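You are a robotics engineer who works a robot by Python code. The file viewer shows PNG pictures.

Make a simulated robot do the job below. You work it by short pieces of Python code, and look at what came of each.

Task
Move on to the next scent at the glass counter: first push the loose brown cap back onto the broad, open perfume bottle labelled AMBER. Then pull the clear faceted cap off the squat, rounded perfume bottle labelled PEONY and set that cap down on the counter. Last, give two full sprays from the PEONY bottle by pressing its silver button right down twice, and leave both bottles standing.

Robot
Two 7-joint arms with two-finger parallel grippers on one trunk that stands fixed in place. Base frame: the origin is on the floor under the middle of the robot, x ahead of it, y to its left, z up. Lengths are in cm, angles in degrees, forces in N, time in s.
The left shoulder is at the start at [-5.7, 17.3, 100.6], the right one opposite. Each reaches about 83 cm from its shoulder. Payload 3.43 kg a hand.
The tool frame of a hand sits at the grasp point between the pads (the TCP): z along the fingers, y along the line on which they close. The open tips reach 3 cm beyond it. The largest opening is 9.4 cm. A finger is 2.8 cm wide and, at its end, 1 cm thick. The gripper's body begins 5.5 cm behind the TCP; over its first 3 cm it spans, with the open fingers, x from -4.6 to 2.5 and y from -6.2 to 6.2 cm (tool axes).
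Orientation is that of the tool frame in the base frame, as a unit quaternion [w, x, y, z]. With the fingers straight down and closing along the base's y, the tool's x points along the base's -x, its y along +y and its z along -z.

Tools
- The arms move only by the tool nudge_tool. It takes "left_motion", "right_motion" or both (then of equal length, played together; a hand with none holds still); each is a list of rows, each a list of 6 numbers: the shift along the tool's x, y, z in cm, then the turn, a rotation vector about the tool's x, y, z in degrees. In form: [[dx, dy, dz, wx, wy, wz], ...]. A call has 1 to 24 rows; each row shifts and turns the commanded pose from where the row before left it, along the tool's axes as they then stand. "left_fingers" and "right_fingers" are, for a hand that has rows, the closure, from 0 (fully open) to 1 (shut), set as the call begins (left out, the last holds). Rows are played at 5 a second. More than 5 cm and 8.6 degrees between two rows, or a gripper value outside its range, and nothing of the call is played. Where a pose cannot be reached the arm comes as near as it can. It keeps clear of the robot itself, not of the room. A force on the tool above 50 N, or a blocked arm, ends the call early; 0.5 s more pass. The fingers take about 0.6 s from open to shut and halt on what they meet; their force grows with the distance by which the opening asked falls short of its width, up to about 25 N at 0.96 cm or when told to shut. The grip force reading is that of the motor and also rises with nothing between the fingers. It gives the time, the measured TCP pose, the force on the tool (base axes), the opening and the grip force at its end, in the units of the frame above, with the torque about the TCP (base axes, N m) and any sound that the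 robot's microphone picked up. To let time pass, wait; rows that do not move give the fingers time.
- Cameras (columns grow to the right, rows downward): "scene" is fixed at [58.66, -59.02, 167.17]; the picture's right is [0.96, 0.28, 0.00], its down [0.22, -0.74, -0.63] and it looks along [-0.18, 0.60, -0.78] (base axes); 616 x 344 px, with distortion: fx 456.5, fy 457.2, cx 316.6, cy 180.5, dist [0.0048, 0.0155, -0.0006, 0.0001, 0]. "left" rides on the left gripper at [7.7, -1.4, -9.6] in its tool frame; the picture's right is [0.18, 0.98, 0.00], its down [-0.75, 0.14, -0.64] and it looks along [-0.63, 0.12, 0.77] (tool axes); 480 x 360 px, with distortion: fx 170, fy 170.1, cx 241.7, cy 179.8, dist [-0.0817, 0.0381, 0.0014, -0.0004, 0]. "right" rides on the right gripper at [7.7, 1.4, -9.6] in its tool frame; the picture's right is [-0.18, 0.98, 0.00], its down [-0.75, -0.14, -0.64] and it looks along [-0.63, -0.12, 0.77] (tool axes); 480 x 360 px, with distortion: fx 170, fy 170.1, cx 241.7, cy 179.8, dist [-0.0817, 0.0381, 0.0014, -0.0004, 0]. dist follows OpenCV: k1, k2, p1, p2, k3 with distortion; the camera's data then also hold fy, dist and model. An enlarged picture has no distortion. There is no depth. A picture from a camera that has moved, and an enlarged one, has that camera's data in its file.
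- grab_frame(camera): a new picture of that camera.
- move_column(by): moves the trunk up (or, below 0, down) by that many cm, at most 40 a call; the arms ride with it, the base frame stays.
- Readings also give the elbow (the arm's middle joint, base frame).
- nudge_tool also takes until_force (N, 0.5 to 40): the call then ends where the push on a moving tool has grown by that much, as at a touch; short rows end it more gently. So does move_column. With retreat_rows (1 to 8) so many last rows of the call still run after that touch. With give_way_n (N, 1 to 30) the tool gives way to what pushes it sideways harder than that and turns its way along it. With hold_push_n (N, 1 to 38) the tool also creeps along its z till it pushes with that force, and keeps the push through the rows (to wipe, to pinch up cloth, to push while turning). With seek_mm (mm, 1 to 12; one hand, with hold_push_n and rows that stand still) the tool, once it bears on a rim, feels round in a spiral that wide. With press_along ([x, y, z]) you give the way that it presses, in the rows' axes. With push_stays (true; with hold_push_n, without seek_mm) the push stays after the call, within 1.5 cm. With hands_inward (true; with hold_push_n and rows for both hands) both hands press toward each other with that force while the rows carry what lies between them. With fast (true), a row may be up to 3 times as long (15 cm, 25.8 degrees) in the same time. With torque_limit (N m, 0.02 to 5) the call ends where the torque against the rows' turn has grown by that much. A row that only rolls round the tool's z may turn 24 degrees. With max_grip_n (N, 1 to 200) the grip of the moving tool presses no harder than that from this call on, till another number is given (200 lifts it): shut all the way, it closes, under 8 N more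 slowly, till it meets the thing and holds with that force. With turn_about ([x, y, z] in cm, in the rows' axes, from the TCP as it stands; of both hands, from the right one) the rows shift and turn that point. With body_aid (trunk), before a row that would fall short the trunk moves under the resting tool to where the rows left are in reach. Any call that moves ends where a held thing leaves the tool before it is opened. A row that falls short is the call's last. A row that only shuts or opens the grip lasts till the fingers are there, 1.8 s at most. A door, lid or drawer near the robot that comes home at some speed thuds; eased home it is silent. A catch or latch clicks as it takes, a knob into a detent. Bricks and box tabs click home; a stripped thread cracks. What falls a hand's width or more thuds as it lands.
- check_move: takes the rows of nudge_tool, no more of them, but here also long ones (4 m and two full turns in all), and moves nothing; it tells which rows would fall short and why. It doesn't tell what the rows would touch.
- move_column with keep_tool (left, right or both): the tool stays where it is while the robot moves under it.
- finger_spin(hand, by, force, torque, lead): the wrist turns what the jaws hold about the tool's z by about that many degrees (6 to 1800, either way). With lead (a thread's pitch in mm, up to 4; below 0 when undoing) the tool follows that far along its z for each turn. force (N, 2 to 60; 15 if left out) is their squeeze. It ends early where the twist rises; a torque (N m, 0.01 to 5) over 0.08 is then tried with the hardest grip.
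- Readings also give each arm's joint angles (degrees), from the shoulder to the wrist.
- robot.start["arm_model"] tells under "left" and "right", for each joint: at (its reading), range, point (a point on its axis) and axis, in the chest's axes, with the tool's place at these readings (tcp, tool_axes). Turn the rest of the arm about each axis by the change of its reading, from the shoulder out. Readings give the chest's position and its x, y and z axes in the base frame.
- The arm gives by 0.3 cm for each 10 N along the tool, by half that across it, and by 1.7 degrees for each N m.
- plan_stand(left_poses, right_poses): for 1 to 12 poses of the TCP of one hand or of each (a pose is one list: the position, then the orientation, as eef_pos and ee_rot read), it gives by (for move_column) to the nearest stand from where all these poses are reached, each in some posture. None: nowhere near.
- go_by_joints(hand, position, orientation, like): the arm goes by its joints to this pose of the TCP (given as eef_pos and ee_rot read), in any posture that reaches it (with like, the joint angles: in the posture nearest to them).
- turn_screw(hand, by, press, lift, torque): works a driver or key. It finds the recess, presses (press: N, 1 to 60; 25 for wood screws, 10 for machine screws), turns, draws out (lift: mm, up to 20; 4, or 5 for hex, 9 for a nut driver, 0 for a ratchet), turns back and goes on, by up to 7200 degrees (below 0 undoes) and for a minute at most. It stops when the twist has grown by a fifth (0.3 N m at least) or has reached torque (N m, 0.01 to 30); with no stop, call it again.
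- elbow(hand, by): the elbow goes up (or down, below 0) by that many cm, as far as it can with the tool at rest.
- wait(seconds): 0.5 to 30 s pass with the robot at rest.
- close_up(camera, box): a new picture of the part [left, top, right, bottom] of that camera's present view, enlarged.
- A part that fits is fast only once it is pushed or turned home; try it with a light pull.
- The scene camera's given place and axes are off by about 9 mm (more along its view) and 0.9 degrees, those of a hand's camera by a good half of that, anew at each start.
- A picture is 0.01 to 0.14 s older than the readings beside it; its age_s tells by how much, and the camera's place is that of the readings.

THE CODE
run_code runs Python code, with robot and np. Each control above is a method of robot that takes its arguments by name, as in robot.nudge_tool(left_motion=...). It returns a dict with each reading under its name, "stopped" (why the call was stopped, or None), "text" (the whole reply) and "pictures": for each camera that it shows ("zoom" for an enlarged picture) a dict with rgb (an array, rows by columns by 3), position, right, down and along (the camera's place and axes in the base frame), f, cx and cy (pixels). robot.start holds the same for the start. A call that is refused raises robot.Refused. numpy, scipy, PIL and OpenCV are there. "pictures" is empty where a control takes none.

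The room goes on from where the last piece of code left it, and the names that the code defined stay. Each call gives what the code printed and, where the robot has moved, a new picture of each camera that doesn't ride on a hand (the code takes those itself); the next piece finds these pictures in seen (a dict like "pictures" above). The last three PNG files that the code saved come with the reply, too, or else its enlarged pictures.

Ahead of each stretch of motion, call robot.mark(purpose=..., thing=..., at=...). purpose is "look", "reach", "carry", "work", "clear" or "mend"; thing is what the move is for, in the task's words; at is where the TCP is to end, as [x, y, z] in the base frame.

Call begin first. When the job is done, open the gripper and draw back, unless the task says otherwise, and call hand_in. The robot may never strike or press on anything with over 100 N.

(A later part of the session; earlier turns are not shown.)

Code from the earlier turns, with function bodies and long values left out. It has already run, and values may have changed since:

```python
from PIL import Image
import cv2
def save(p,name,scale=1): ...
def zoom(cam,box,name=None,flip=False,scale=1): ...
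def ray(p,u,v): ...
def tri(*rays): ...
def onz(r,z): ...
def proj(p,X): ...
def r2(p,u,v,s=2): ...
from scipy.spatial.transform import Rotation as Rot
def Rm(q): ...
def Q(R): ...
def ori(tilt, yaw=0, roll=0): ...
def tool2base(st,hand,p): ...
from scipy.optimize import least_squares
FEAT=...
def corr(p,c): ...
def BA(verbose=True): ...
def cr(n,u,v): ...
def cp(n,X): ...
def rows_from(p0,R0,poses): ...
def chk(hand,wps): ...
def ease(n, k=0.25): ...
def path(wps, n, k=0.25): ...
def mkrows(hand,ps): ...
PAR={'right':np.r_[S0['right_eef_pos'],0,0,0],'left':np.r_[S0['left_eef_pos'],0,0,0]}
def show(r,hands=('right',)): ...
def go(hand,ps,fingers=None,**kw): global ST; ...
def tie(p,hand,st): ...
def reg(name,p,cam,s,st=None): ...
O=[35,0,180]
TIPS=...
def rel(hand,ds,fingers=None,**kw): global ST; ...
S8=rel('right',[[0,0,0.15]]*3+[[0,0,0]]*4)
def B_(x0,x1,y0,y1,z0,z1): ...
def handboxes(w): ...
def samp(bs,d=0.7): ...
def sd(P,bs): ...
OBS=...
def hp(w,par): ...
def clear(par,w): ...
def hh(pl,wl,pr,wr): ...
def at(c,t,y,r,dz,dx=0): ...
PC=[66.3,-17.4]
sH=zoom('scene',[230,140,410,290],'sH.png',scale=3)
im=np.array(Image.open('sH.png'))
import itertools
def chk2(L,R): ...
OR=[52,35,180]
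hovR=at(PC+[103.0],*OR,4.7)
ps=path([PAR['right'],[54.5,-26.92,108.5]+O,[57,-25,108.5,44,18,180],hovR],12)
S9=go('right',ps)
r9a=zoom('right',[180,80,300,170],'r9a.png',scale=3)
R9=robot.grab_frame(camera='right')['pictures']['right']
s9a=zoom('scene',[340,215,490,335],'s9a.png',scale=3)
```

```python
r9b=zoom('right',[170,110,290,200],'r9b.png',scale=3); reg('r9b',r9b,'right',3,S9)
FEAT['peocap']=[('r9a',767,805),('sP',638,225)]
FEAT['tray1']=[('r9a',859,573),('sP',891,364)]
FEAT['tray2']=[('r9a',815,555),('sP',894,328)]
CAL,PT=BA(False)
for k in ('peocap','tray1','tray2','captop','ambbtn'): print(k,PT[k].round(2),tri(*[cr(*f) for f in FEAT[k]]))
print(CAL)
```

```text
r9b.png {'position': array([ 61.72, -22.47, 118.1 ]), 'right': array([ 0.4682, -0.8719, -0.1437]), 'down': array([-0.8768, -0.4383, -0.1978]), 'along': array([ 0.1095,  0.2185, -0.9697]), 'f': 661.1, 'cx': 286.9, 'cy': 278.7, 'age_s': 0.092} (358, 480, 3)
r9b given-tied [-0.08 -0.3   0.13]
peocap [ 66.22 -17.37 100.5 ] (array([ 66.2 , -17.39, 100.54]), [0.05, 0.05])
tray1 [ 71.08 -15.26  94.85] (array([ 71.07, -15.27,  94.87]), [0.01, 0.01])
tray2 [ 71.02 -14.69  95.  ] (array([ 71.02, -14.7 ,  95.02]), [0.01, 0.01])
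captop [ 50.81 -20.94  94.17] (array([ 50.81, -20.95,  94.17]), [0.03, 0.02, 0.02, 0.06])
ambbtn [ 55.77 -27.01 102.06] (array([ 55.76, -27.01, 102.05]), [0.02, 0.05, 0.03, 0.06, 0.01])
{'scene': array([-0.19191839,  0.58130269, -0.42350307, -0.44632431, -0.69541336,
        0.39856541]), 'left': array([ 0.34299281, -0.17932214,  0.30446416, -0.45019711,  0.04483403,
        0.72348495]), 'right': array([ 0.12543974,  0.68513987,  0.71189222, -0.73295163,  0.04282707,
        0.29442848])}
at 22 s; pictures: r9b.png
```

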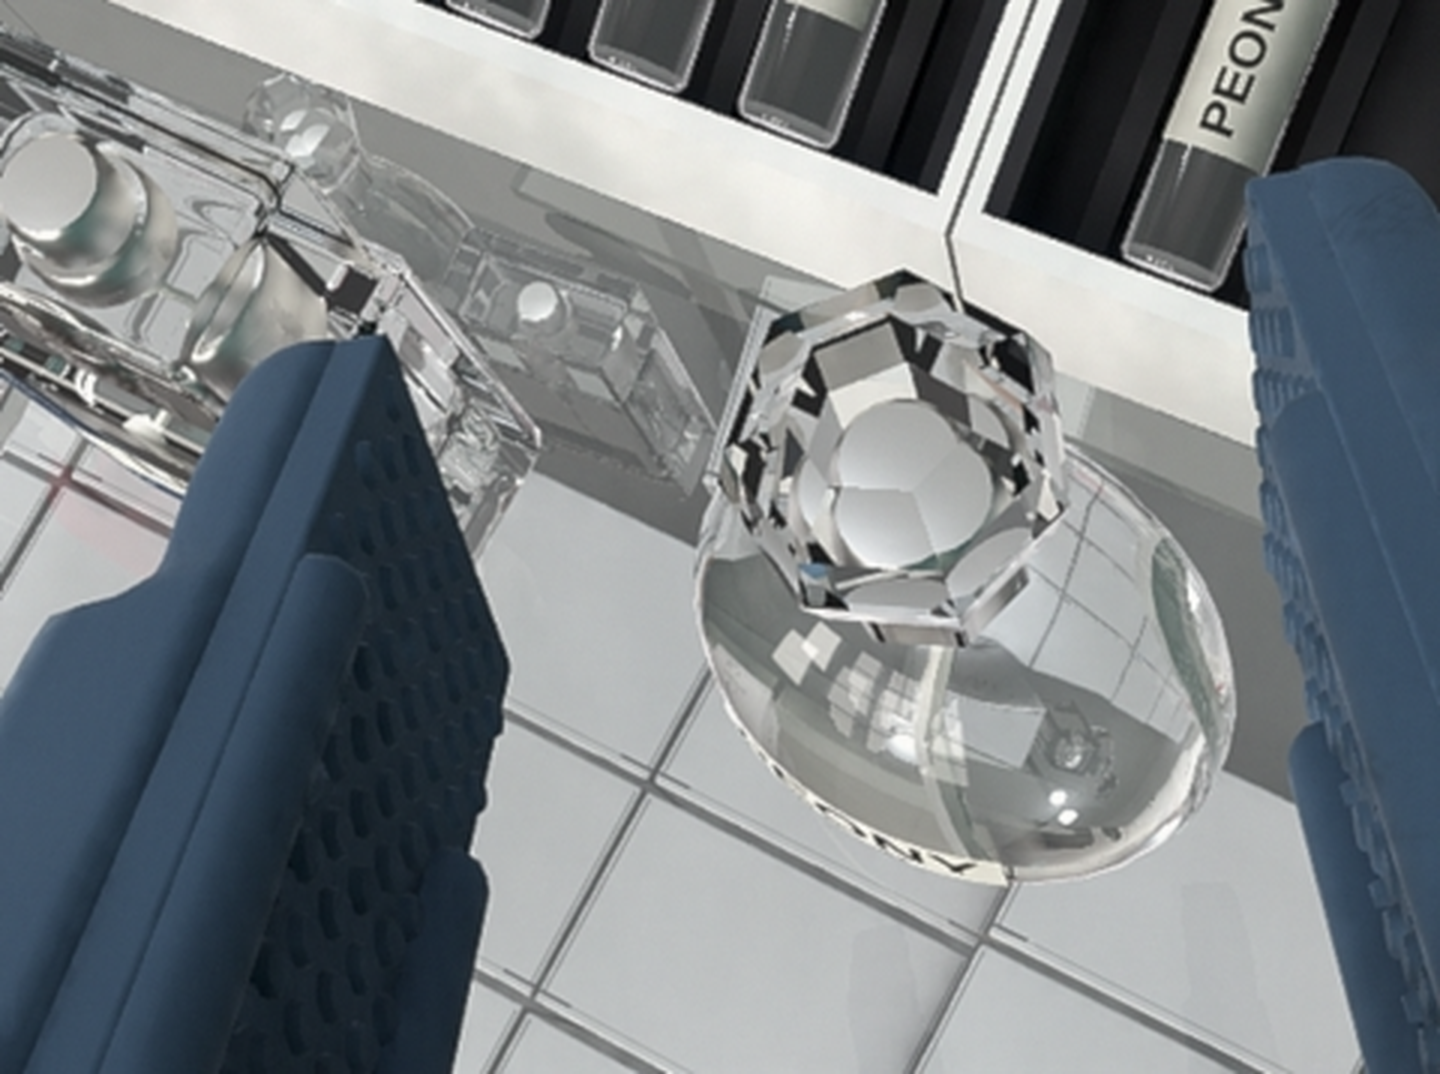

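```python
OUT={'r9b':[(694,590),(705,660),(745,745),(820,813),(920,861),(1010,883),(1100,877),(1180,828),(1225,760),(1237,690),(1215,600),(1160,520),(1090,458),(702,525)],
'sP':[(400,435),(412,365),(440,295),(490,238),(729,370),(715,465),(680,535),(625,592),(550,613),(480,592),(425,520)],
'rA':[(623,560),(640,515),(680,480),(730,469),(780,483),(820,525),(833,560)],
'r1b':[(20,20),(60,130),(130,208),(210,255),(290,265),(360,240),(415,170),(443,70),(435,5)],
'lB':[(295,220),(320,260),(325,300),(305,345),(260,372)]}
RAYS=[cr(n,u,v) for n,l in OUT.items() for u,v in l]
def rs(x):
    A=np.diag(1/x[3:6])@Rot.from_euler('z',x[6],degrees=True).as_matrix().T; o=[]
    for p,d in RAYS:
        p2=A@(p-x[:3]); d2=A@d; d2/=np.linalg.norm(d2); o.append((np.linalg.norm(np.cross(p2,d2))-1)*3)
    return o
s=least_squares(rs,[66.2,-17.4,94.7,2.6,3.4,3,0]); print(s.x.round(2),np.round(s.fun,2))
zc=91.9
print('lily',onz(cr('r9b',543,435),zc+.2),onz(cr('r9b',478,555),zc),onz(cr('sL',482,513),zc+.2),onz(cr('sL',605,535),zc),onz(cr('rL',397,298),zc),onz(cr('lB',452,212),zc),onz(cr('R1',287,88),zc),onz(cr('R1',220,106),zc))
print('lily btn',tri(cr('sL',615,272),cr('r9b',45,185)))
print('cap outline',[onz(cr('r9b',*uv),100.5)[:2].tolist() for uv in((903,268),(1048,348),(1070,500),(975,620),(803,610),(720,478),(772,322))])
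print('skirt',[onz(cr('r9b',*uv),z).tolist() for uv in((880,641),(968,646),(1028,585)) for z in(97.5,98.2)])
print(tri(cr('r9b',1028,585),cr('sP',608,362)),tri(cr('r9b',968,646),cr('sP',558,345)))
```

```text
[ 66.1  -17.53  94.97   2.51   3.31   3.38  -3.5 ] [-0.06 -0.04  0.04  0.   -0.04  0.03  0.08  0.04  0.05  0.05  0.04 -0.01
 -0.   -0.05  0.07 -0.02 -0.01 -0.03 -0.04 -0.06 -0.04  0.05  0.04  0.04
 -0.03 -0.12 -0.15 -0.08 -0.01  0.   -0.04  0.01 -0.1   0.08  0.06  0.03
  0.01  0.03 -0.    0.03 -0.08  0.08 -0.07  0.01  0.13  0.04]
lily [ 66.9  -10.31  92.1 ] [ 65.02 -10.24  91.9 ] [ 63.87 -10.26  92.1 ] [66.88 -9.91 91.9 ] [ 64.14 -10.22  91.9 ] [ 64.19 -10.5   91.9 ] [64.29 -9.92 91.9 ] [64.28 -5.08 91.9 ]
lily btn (array([65.31, -8.04, 99.98]), [0.02, 0.02])
cap outline [[67.84, -16.67], [67.69, -18.22], [66.5, -19.04], [65.17, -18.79], [64.6, -17.37], [65.36, -16.09], [66.89, -15.81]]
skirt [[65.24, -17.34, 97.5], [65.1, -17.53, 98.2], [65.59, -18.19, 97.5], [65.43, -18.35, 98.2], [66.43, -18.45, 97.5], [66.25, -18.6, 98.2]]
(array([ 66.24, -18.61,  98.33]), [0.03, 0.03]) (array([ 65.51, -18.28,  97.93]), [0.02, 0.02])
at 22 s; pictures: none, as the robot has not moved
```

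```python
_hb=handboxes
def hb(w,hand):
    b=_hb(w); s=1 if hand=='right' else -1
    b[-2]=B_(6.0,10,min(-.5*s,3.2*s),max(-.5*s,3.2*s),-12.4,-8.4); return b
_S2={}
def hp2(w,par,hand):
    if (w,hand) not in _S2: _S2[w,hand]=samp(hb(w,hand))
    return _S2[w,hand]@ori(*par[3:]).T+np.array(par[:3])
def hh(pl,wl,pr,wr): return sd((hp2(wl,pl,'left')-np.array(pr[:3]))@ori(*pr[3:]),hb(wr,'right'))
OBS['counter']=[B_(44.7,100,-70,60,80,91.9)]; OBS['lily']=[B_(63.9,67.2,-10.3,-5,91,100.4)]
PC=[66.12,-17.5]
gR=at([66.17,-17.37,100.5],*OR,1.9)
for t in (76,78):
  for y in (-15,-18,-21):
    pl=at(PC+[95.0],t,y,-180,1.8,-0.35); print(t,y,np.round(pl,2),clear(pl,7.8),hh(pl,6.5,gR,5.4))
OL=[77,-18,-180]
gL=at(PC+[95.0],*OL,1.8,-0.35); preL=at(PC+[95.2],*OL,8.0,-0.35)
c1=np.array([34,0,117,26,-6,-60.]); c2=np.array([44,-8,100,52,-12,-120.])
psL=path([PAR['left'],c1,c2,preL],24,0.1)
rows=np.array(mkrows('left',psL)); print(np.linalg.norm(rows[:,:3],axis=1).max(),np.linalg.norm(rows[:,3:],axis=1).max())
OBS['peony']=[B_(63.6,68.6,-20.8,-14.2,91,102)]
for p in psL[8:]: print(np.round(p,1),clear(p,7.8),hh(p,7.8,PAR['right'],5.4))
del OBS['peony']
print(chk('left',psL)); print(chk('left',psL[1::2]+[gL]))
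```

```text
76 -15 [  64.51  -17.07   95.78   76.    -15.   -180.  ] {'counter': 0.9, 'amber': 1.2, 'lily': 0.8, 'rose': 7.6, 'tray': 1.9, 'cedar': 9.8} 0.7
76 -18 [  64.54  -16.99   95.78   76.    -18.   -180.  ] {'counter': 0.9, 'amber': 1.5, 'lily': 0.6, 'rose': 7.2, 'tray': 1.7, 'cedar': 9.8} 0.9
76 -21 [  64.57  -16.9    95.78   76.    -21.   -180.  ] {'counter': 0.9, 'amber': 1.9, 'lily': 0.3, 'rose': 6.9, 'tray': 1.5, 'cedar': 9.8} 1.2
78 -15 [  64.49  -17.06   95.72   78.    -15.   -180.  ] {'counter': 0.6, 'amber': 1.2, 'lily': 0.8, 'rose': 7.6, 'tray': 1.9, 'cedar': 9.8} 1.0
78 -18 [  64.51  -16.98   95.72   78.    -18.   -180.  ] {'counter': 0.6, 'amber': 1.5, 'lily': 0.6, 'rose': 7.2, 'tray': 1.7, 'cedar': 9.8} 1.3
78 -21 [  64.54  -16.9    95.72   78.    -21.   -180.  ] {'counter': 0.6, 'amber': 1.9, 'lily': 0.3, 'rose': 6.9, 'tray': 1.5, 'cedar': 9.8} 1.5
2.17929954901093 8.404392071539021
[ 36.7  -2.4 113.1  28.6  -6.6 -66.2] {'counter': 19.2, 'amber': 24.0, 'lily': 24.8, 'rose': 23.7, 'tray': 33.0, 'cedar': 37.6, 'peony': 25.8} 18.9
[ 37.9  -3.1 111.7  32.   -7.4 -74.1] {'counter': 17.2, 'amber': 22.6, 'lily': 23.2, 'rose': 22.1, 'tray': 31.4, 'cedar': 36.2, 'peony': 24.1} 17.8
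[ 39.1  -3.9 110.3  35.5  -8.2 -82.1] {'counter': 15.1, 'amber': 21.2, 'lily': 21.6, 'rose': 20.6, 'tray': 29.8, 'cedar': 34.8, 'peony': 22.4} 16.5
[ 40.3  -4.7 108.9  38.9  -9.  -90. ] {'counter': 13.0, 'amber': 20.0, 'lily': 20.0, 'rose': 19.0, 'tray': 28.2, 'cedar': 33.5, 'peony': 20.7} 15.1
[ 41.6  -5.5 107.5  42.3  -9.8 -97.9] {'counter': 11.0, 'amber': 18.7, 'lily': 18.3, 'rose': 17.5, 'tray': 26.6, 'cedar': 32.3, 'peony': 19.0} 13.8
[  43.    -6.4  106.1   45.7  -10.6 -105.9] {'counter': 9.0, 'amber': 17.4, 'lily': 16.7, 'rose': 16.0, 'tray': 24.9, 'cedar': 31.1, 'peony': 17.3} 12.6
[  44.5   -7.3  104.8   49.1  -11.4 -113.8] {'counter': 7.2, 'amber': 15.7, 'lily': 15.0, 'rose': 14.5, 'tray': 23.2, 'cedar': 30.0, 'peony': 15.7} 11.7
[  46.    -8.2  103.6   52.5  -12.2 -121.8] {'counter': 5.9, 'amber': 13.4, 'lily': 13.4, 'rose': 13.0, 'tray': 21.4, 'cedar': 28.8, 'peony': 14.1} 10.9
[  47.5   -9.1  102.4   55.8  -13.  -129.7] {'counter': 4.9, 'amber': 11.1, 'lily': 11.7, 'rose': 11.4, 'tray': 19.7, 'cedar': 27.0, 'peony': 12.4} 9.9
[  49.2  -10.   101.3   59.2  -13.8 -137.6] {'counter': 4.0, 'amber': 8.8, 'lily': 9.9, 'rose': 10.0, 'tray': 17.9, 'cedar': 24.6, 'peony': 10.8} 9.3
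[  50.8  -11.   100.3   62.6  -14.6 -145.6] {'counter': 3.4, 'amber': 6.6, 'lily': 8.1, 'rose': 8.7, 'tray': 16.0, 'cedar': 22.2, 'peony': 9.2} 8.5
[  52.6  -11.9   99.4   65.9  -15.4 -153.5] {'counter': 3.1, 'amber': 4.8, 'lily': 6.4, 'rose': 7.8, 'tray': 14.2, 'cedar': 19.9, 'peony': 7.6} 7.7
[  54.4  -12.9   98.6   69.2  -16.1 -161.5] {'counter': 2.9, 'amber': 3.6, 'lily': 4.6, 'rose': 7.2, 'tray': 12.3, 'cedar': 17.7, 'peony': 5.8} 6.6
[  56.2  -13.9   98.    72.6  -16.9 -169.4] {'counter': 3.0, 'amber': 2.5, 'lily': 2.9, 'rose': 7.2, 'tray': 10.3, 'cedar': 15.6, 'peony': 4.1} 5.9
[  57.9  -14.7   97.5   75.5  -17.6 -176.4] {'counter': 2.6, 'amber': 2.0, 'lily': 1.5, 'rose': 7.2, 'tray': 8.6, 'cedar': 14.0, 'peony': 2.6} 5.8
[  58.8  -15.1   97.3   77.   -18.  -180. ] {'counter': 2.4, 'amber': 1.7, 'lily': 1.2, 'rose': 7.2, 'tray': 7.6, 'cedar': 13.2, 'peony': 1.9} 5.8
every row is in reach
every row is in reach
at 22 s; pictures: scene
```

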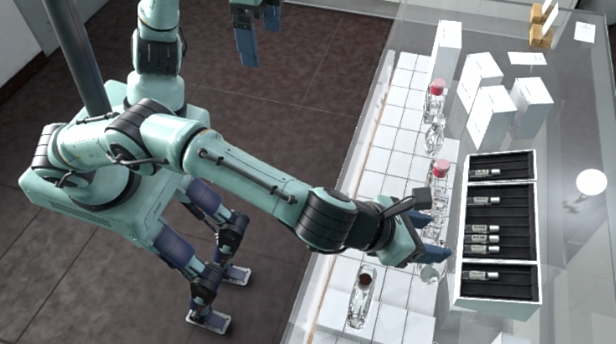

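```python
OL=[76,-17,-180]
gL=at(PC+[95.0],*OL,1.8,-0.35); preL=at(PC+[95.1],*OL,9.0,-0.35)
c1=np.array([34,0,117,26,-6,-60.]); c2=np.array([43,-7,101,51,-12,-120.])
psL=path([PAR['left'],c1,c2,preL],24,0.1)
robot.mark(purpose='reach',thing='PEONY bottle',at=[float(v) for v in gL[:3]])
S10=go('left',psL,fingers=0.17)
L10=robot.grab_frame(camera='left')['pictures']['left']; save(L10,'L10.png',2); reg('L10',L10,'left',2,S10)
l10=zoom('left',[150,55,330,190],'l10.png',scale=3); reg('l10',l10,'left',3,S10)
s10=zoom('scene',[230,170,490,320],'s10.png',scale=3); reg('s10',s10,'scene',3)
```

```text
t 27.4 stopped None
left [57.62, -15.02, 97.73] [0.091, 0.78, -0.116, 0.608] F [0.0, -0.6, -0.1] M [-0.02, 0.0, 0.01] w 7.83 g 0.1 [-56.2, 59.8, -39.7, 81.3, 23.9, -25.1, 173.6] elbow [15.17, 0.45, 118.85]
["left joints allow a turn about the tool's z of: [130.0, -140.0]", 'trunk travel left (down, up): [-28.3, 5.3]', 'chest position: [-8.62, 0.01, 101.02]']
err [-0.23 -0.05  0.11] [-0.01  0.13  0.04]
L10 given-tied [ 0.04  0.02 -0.05]
l10.png {'position': array([ 50.96, -11.48, 107.49]), 'right': array([-0.2403, -0.9543,  0.1776]), 'down': array([-0.8129,  0.0978, -0.5741]), 'along': array([ 0.5305, -0.2824, -0.7993]), 'f': 431.6, 'cx': 244.2, 'cy': 332.1, 'age_s': 0.072} (358, 480, 3)
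l10 given-tied [ 0.04  0.02 -0.05]
s10.png {'position': array([ 58.66, -59.02, 167.17]), 'right': array([0.9587, 0.2846, 0.    ]), 'down': array([ 0.2211, -0.7449, -0.6295]), 'along': array([-0.1792,  0.6035, -0.777 ]), 'f': 1056.4, 'cx': 207.7, 'cy': 24.1, 'age_s': 0.088} (346, 616, 3)
at 27 s; pictures: scene, L10.png, l10.png, s10.png
```

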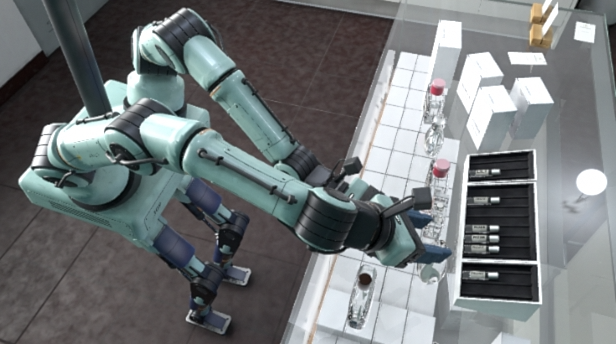

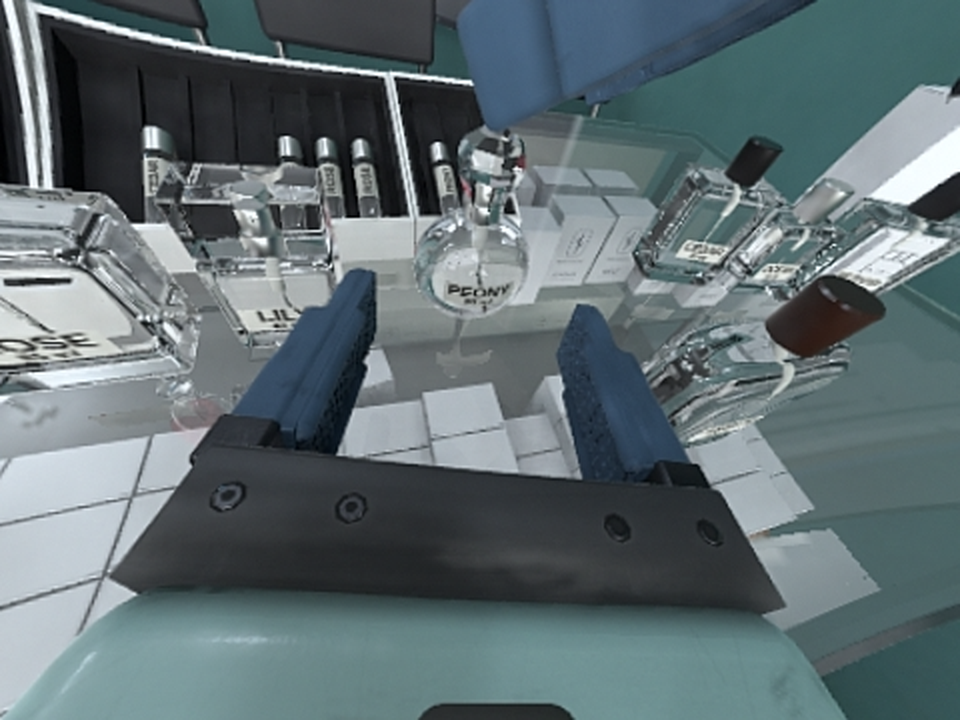

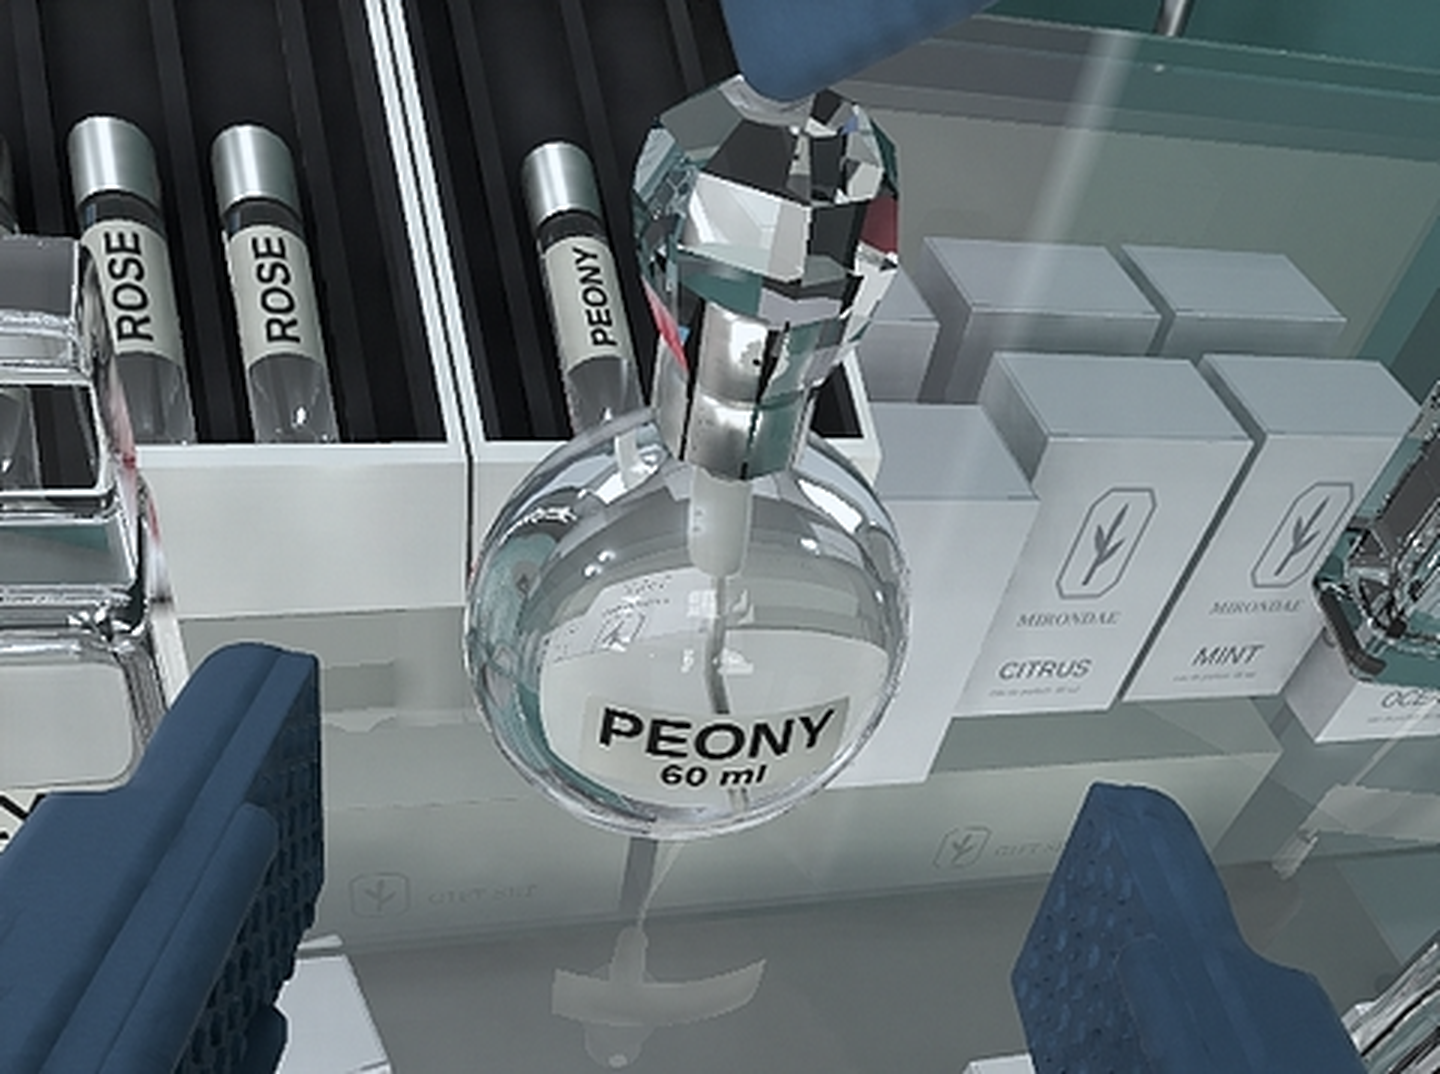

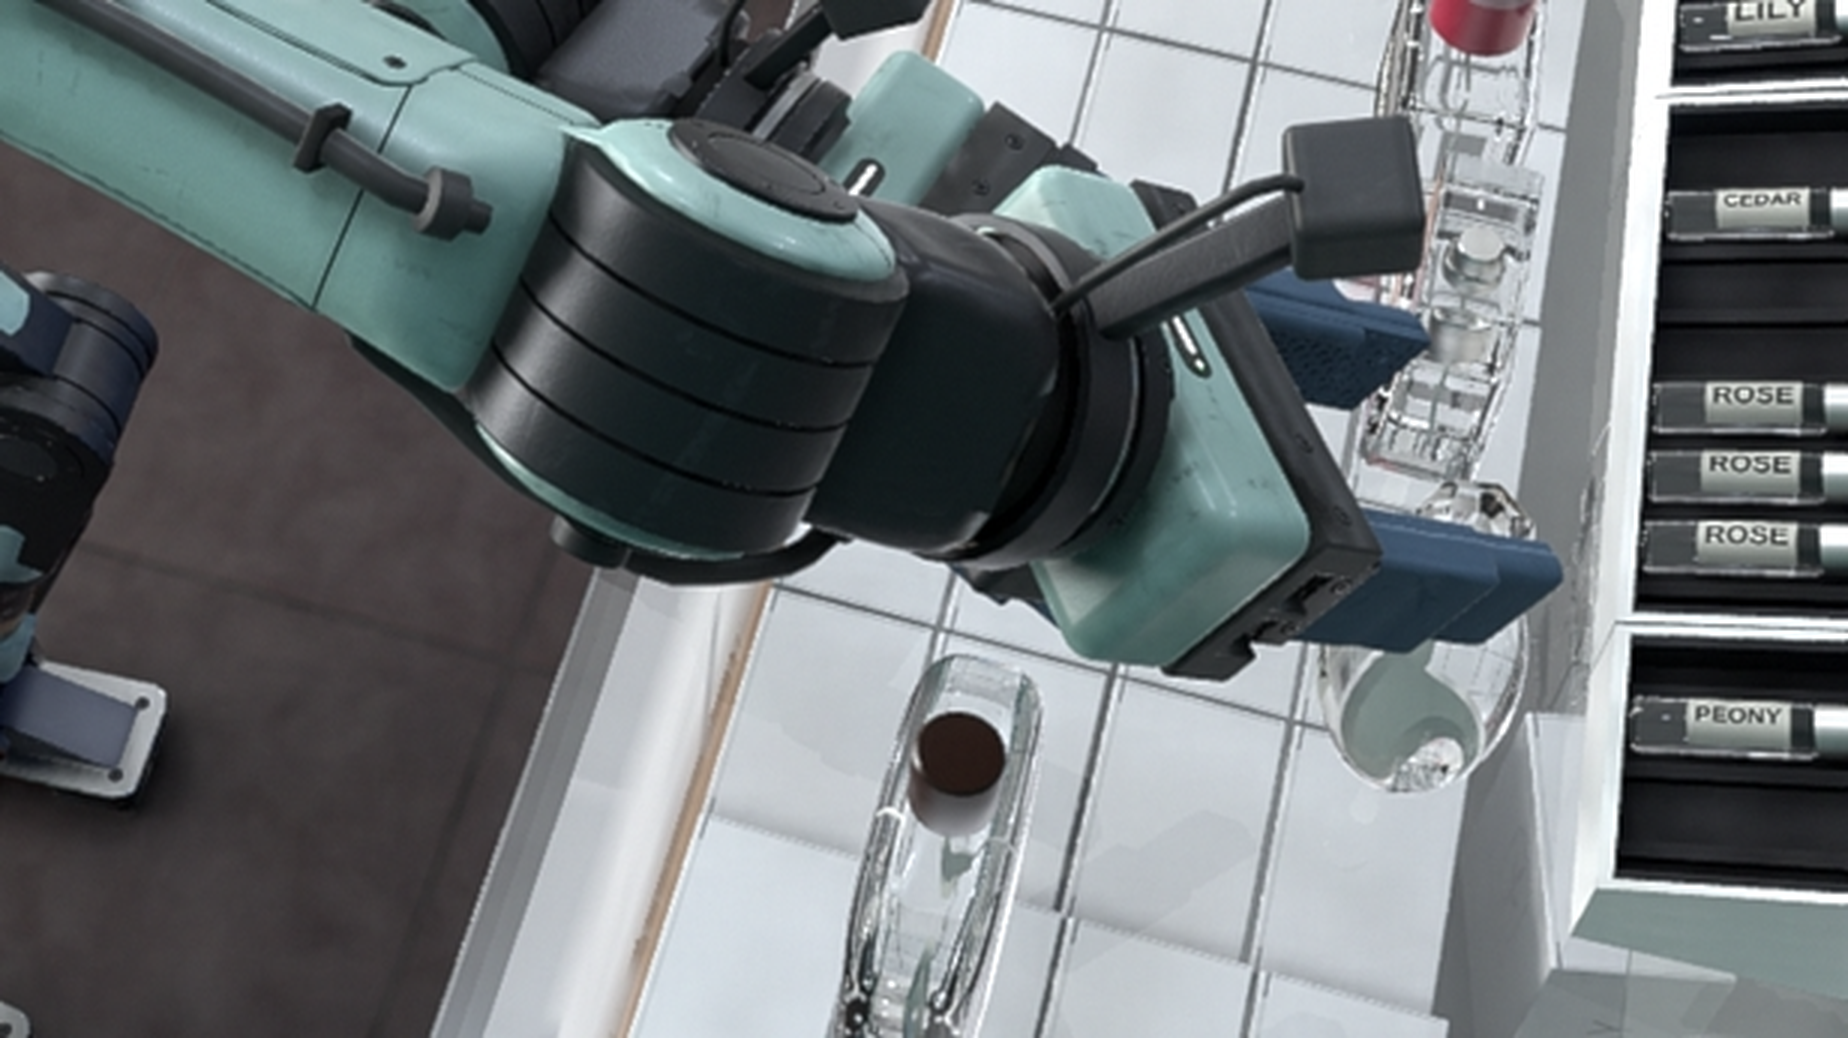

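```python
FEAT['tray1'].append(('l10',487,441)); FEAT['tray2'].append(('l10',449,442))
FEAT['peocap'].append(('l10',768,197))
TIPS+=[('l10',S10,'left',1,1,1093,783),('l10',S10,'left',1,-1,319,656),('l10',S10,'left',-1,1,1011,974),('l10',S10,'left',-1,-1,324,891)]
CAL,PT=BA(False)
for k in ('peocap','tray1','tray2','captop','ambbtn'): print(k,PT[k].round(2),tri(*[cr(*f) for f in FEAT[k]]))
OUT['l10']=[(465,630),(480,535),(540,460),(620,415),(860,470),(900,535),(912,610),(895,700),(840,780),(770,825),(680,839),(590,818),(510,755),(475,690)]
RAYS=[cr(n,u,v) for n,l in OUT.items() for u,v in l]
s=least_squares(rs,[66.2,-17.4,94.7,2.6,3.4,3,0]); print(s.x.round(2),np.round(s.fun[-14:],2))
RL=Rm(S10['left_ee_rot']); print('in tool',RL.T@(s.x[:3]-S10['left_eef_pos']))
print('gL',np.round(gL,2),ori(*OL).T@(s.x[:3]-gL[:3]))
print(chk('left',path([PAR['left'],gL],8)))
```

```text
peocap [ 66.16 -17.49 100.9 ] (array([ 66.19, -17.52, 100.84]), [0.07, 0.11, 0.05])
tray1 [ 71.17 -15.18  94.65] (array([ 71.17, -15.18,  94.65]), [0.02, 0.01, 0.01])
tray2 [ 71.15 -14.55  94.65] (array([ 71.15, -14.54,  94.66]), [0.04, 0.04, 0.03])
captop [ 50.84 -20.94  94.09] (array([ 50.84, -20.95,  94.09]), [0.03, 0.02, 0.02, 0.06])
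ambbtn [ 55.8  -27.01 102.  ] (array([ 55.79, -27.  , 101.99]), [0.02, 0.05, 0.03, 0.07, 0.01])
[ 66.15 -17.5   94.79   2.53   3.32   3.4   -5.11] [ 0.03  0.05 -0.03 -0.07 -0.01  0.01  0.02  0.11  0.21  0.27  0.22  0.16
  0.09  0.06]
in tool [-0.68807197 -0.12022018  9.3274536 ]
gL [  64.53  -17.01   95.78   76.    -17.   -180.  ] [-0.55077996 -0.01051043  1.87480099]
every row is in reach
at 27 s; pictures: scene
```

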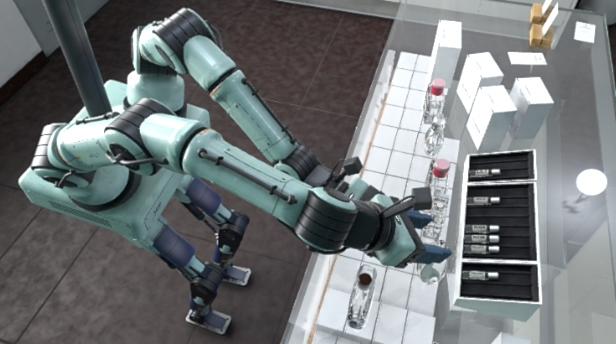

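```python
gL2=np.array(gL)+[0.4,0.0,-0.2,0,0,0]
print(clear(gL2,7.8))
S11=go('left',path([PAR['left'],gL2],10))
l11=zoom('left',[135,45,345,225],'l11.png',scale=3); reg('l11',l11,'left',3,S11)
r11=zoom('right',[170,110,300,215],'r11.png',scale=3); reg('r11',r11,'right',3,S11)
```

```text
{'counter': 0.7, 'amber': 1.5, 'lily': 0.5, 'rose': 7.2, 'tray': 1.3, 'cedar': 9.8}
t 29.8 stopped None
left [64.83, -17.1, 95.77] [0.09, 0.781, -0.116, 0.608] F [-0.3, 0.6, -0.5] M [-0.01, 0.0, -0.03] w 7.83 g 0.0 [-42.3, 71.0, -30.3, 51.9, 42.8, -14.9, 148.2] elbow [20.39, 1.11, 110.96]
["left joints allow a turn about the tool's z of: [360.0, -150.0]", 'trunk travel left (down, up): [-28.3, 5.3]', 'chest position: [-8.61, -0.01, 101.0]']
err [-0.1  -0.09  0.19] [0.09 0.19 0.12]
l11.png {'position': array([ 58.06, -13.52, 105.39]), 'right': array([-0.2396, -0.9543,  0.179 ]), 'down': array([-0.8138,  0.0969, -0.573 ]), 'along': array([ 0.5295, -0.2829, -0.7998]), 'f': 324.0, 'cx': 243.0, 'cy': 269.8, 'age_s': 0.09} (358, 480, 3)
l11 given-tied [-0.08  0.09 -0.2 ]
r11.png {'position': array([ 61.72, -22.49, 118.1 ]), 'right': array([ 0.4673, -0.8723, -0.1437]), 'down': array([-0.8773, -0.4373, -0.198 ]), 'along': array([ 0.1099,  0.2186, -0.9696]), 'f': 567.5, 'cx': 263.1, 'cy': 239.3, 'age_s': 0.095} (358, 480, 3)
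r11 given-tied [-0.08 -0.31  0.12]
at 30 s; pictures: scene, l11.png, r11.png
```

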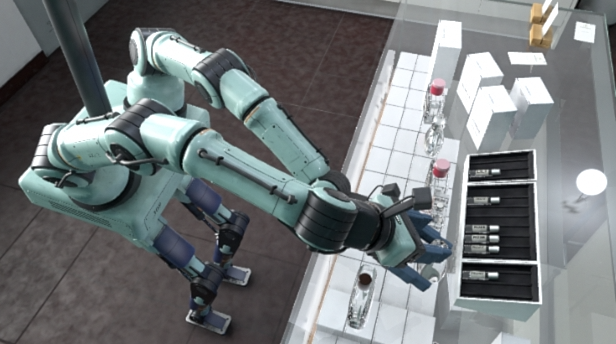

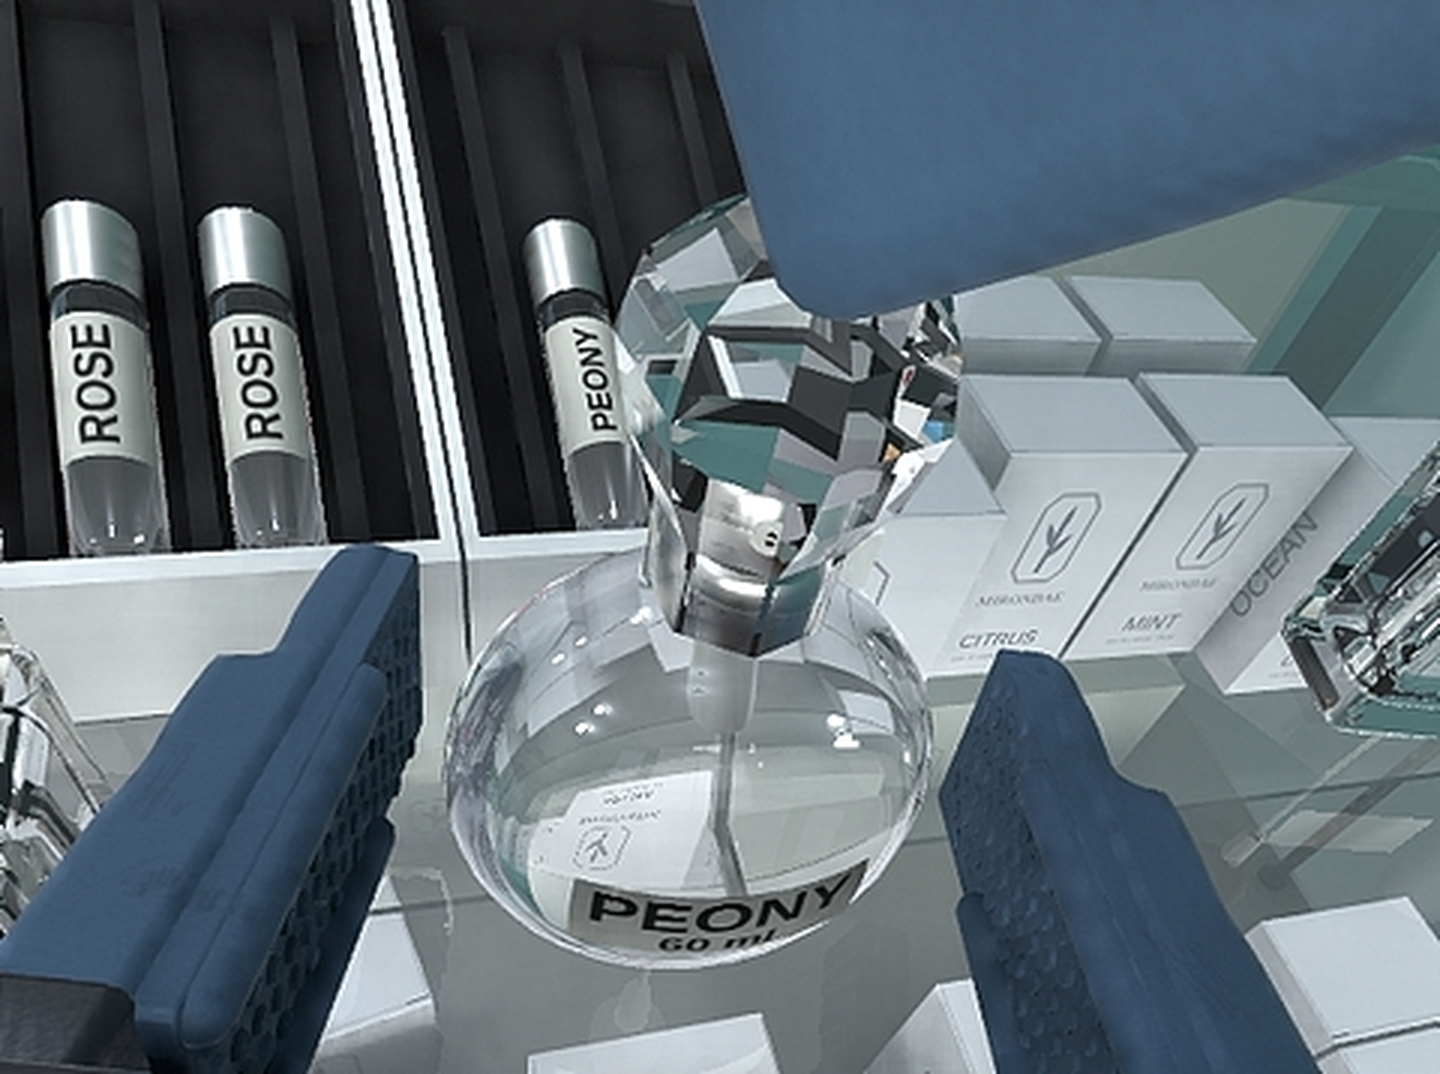

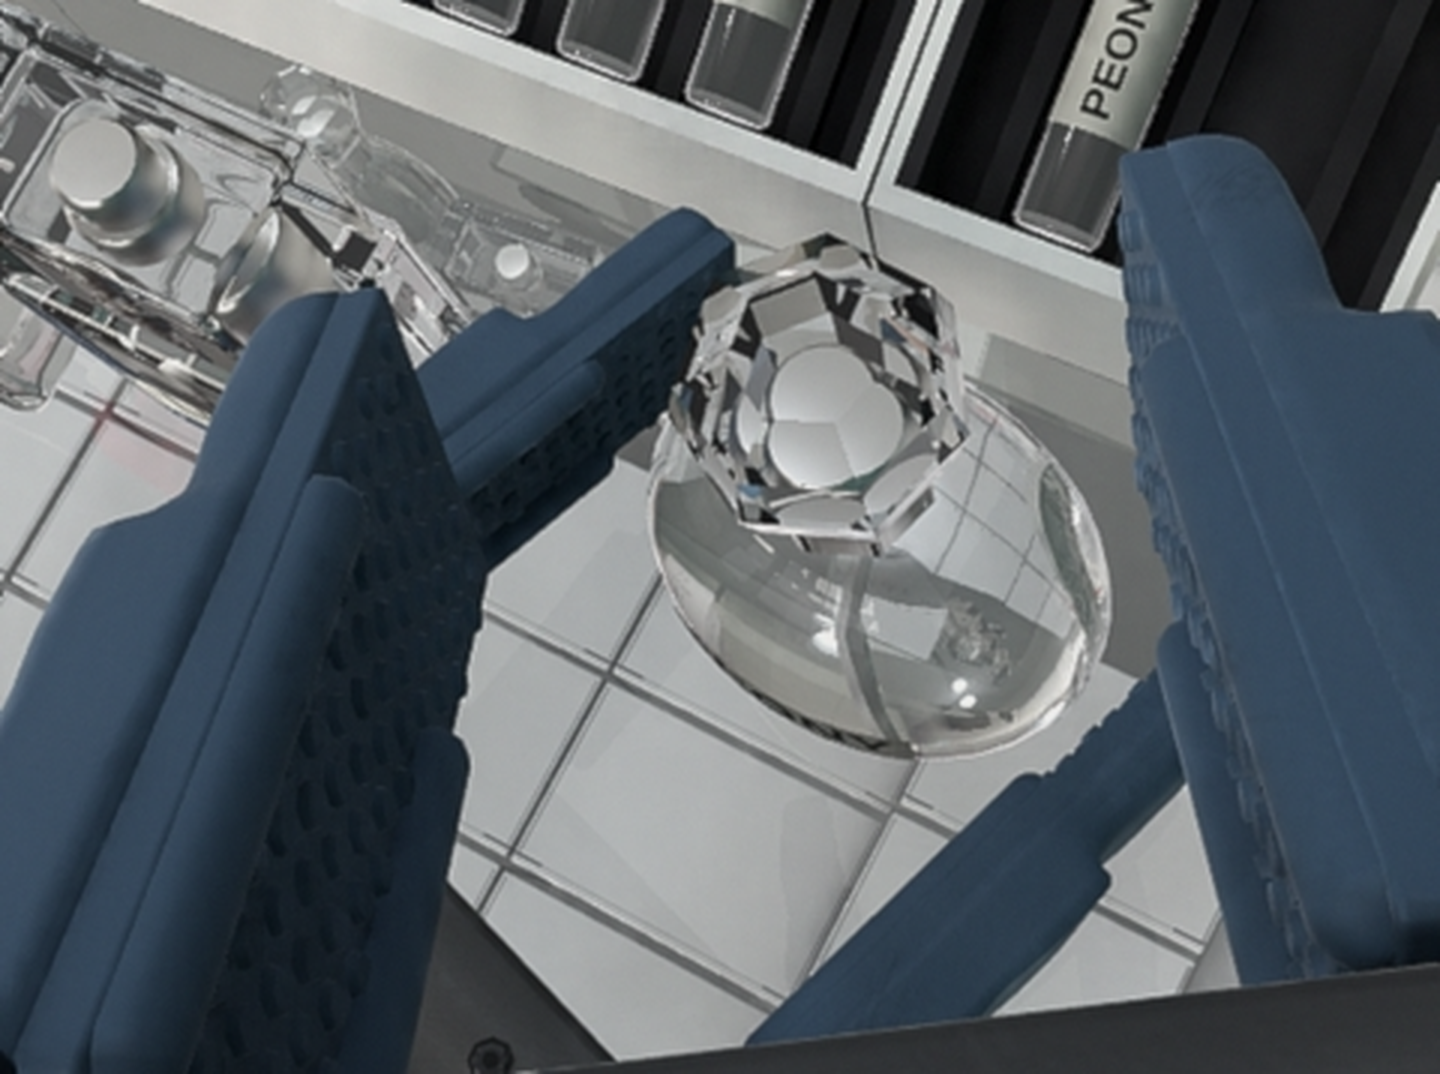

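```python
S12=go('left',[PAR['left']],fingers=1.0)
l12=zoom('left',[135,45,345,225],'l12.png',scale=3); reg('l12',l12,'left',3,S12)
r12=zoom('right',[170,110,300,215],'r12.png',scale=3); reg('r12',r12,'right',3,S12)
print(tri(cr('l11',790,340),cr('r11',820,388),cr('sP',638,225)))
```

```text
t 30.9 stopped None
left [64.82, -17.11, 95.77] [0.091, 0.78, -0.118, 0.608] F [0.5, 0.0, 0.1] M [0.06, 0.0, 0.01] w 6.47 g 24.9 [-42.0, 70.8, -29.5, 52.0, 41.6, -15.0, 148.5] elbow [20.54, 1.59, 110.93]
["left joints allow a turn about the tool's z of: [360.0, -150.0]", 'trunk travel left (down, up): [-28.3, 5.3]', 'chest position: [-8.63, 0.0, 100.99]']
err [-0.11 -0.1   0.19] [ 0.13  0.11 -0.14]
l12.png {'position': array([ 58.08, -13.53, 105.54]), 'right': array([-0.2474, -0.9526,  0.1773]), 'down': array([-0.8124,  0.1043, -0.5736]), 'along': array([ 0.5279, -0.286 , -0.7997]), 'f': 324.0, 'cx': 243.0, 'cy': 269.8, 'age_s': 0.091} (358, 480, 3)
l12 given-tied [-0.05  0.07 -0.04]
r12.png {'position': array([ 61.7 , -22.48, 118.1 ]), 'right': array([ 0.4673, -0.8723, -0.1438]), 'down': array([-0.8772, -0.4373, -0.1982]), 'along': array([ 0.11  ,  0.2187, -0.9696]), 'f': 567.5, 'cx': 263.1, 'cy': 239.3, 'age_s': 0.096} (358, 480, 3)
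r12 given-tied [-0.08 -0.3   0.13]
(array([ 66.2 , -17.58, 100.93]), [0.11, 0.04, 0.11])
at 31 s; pictures: scene, l12.png, r12.png
```

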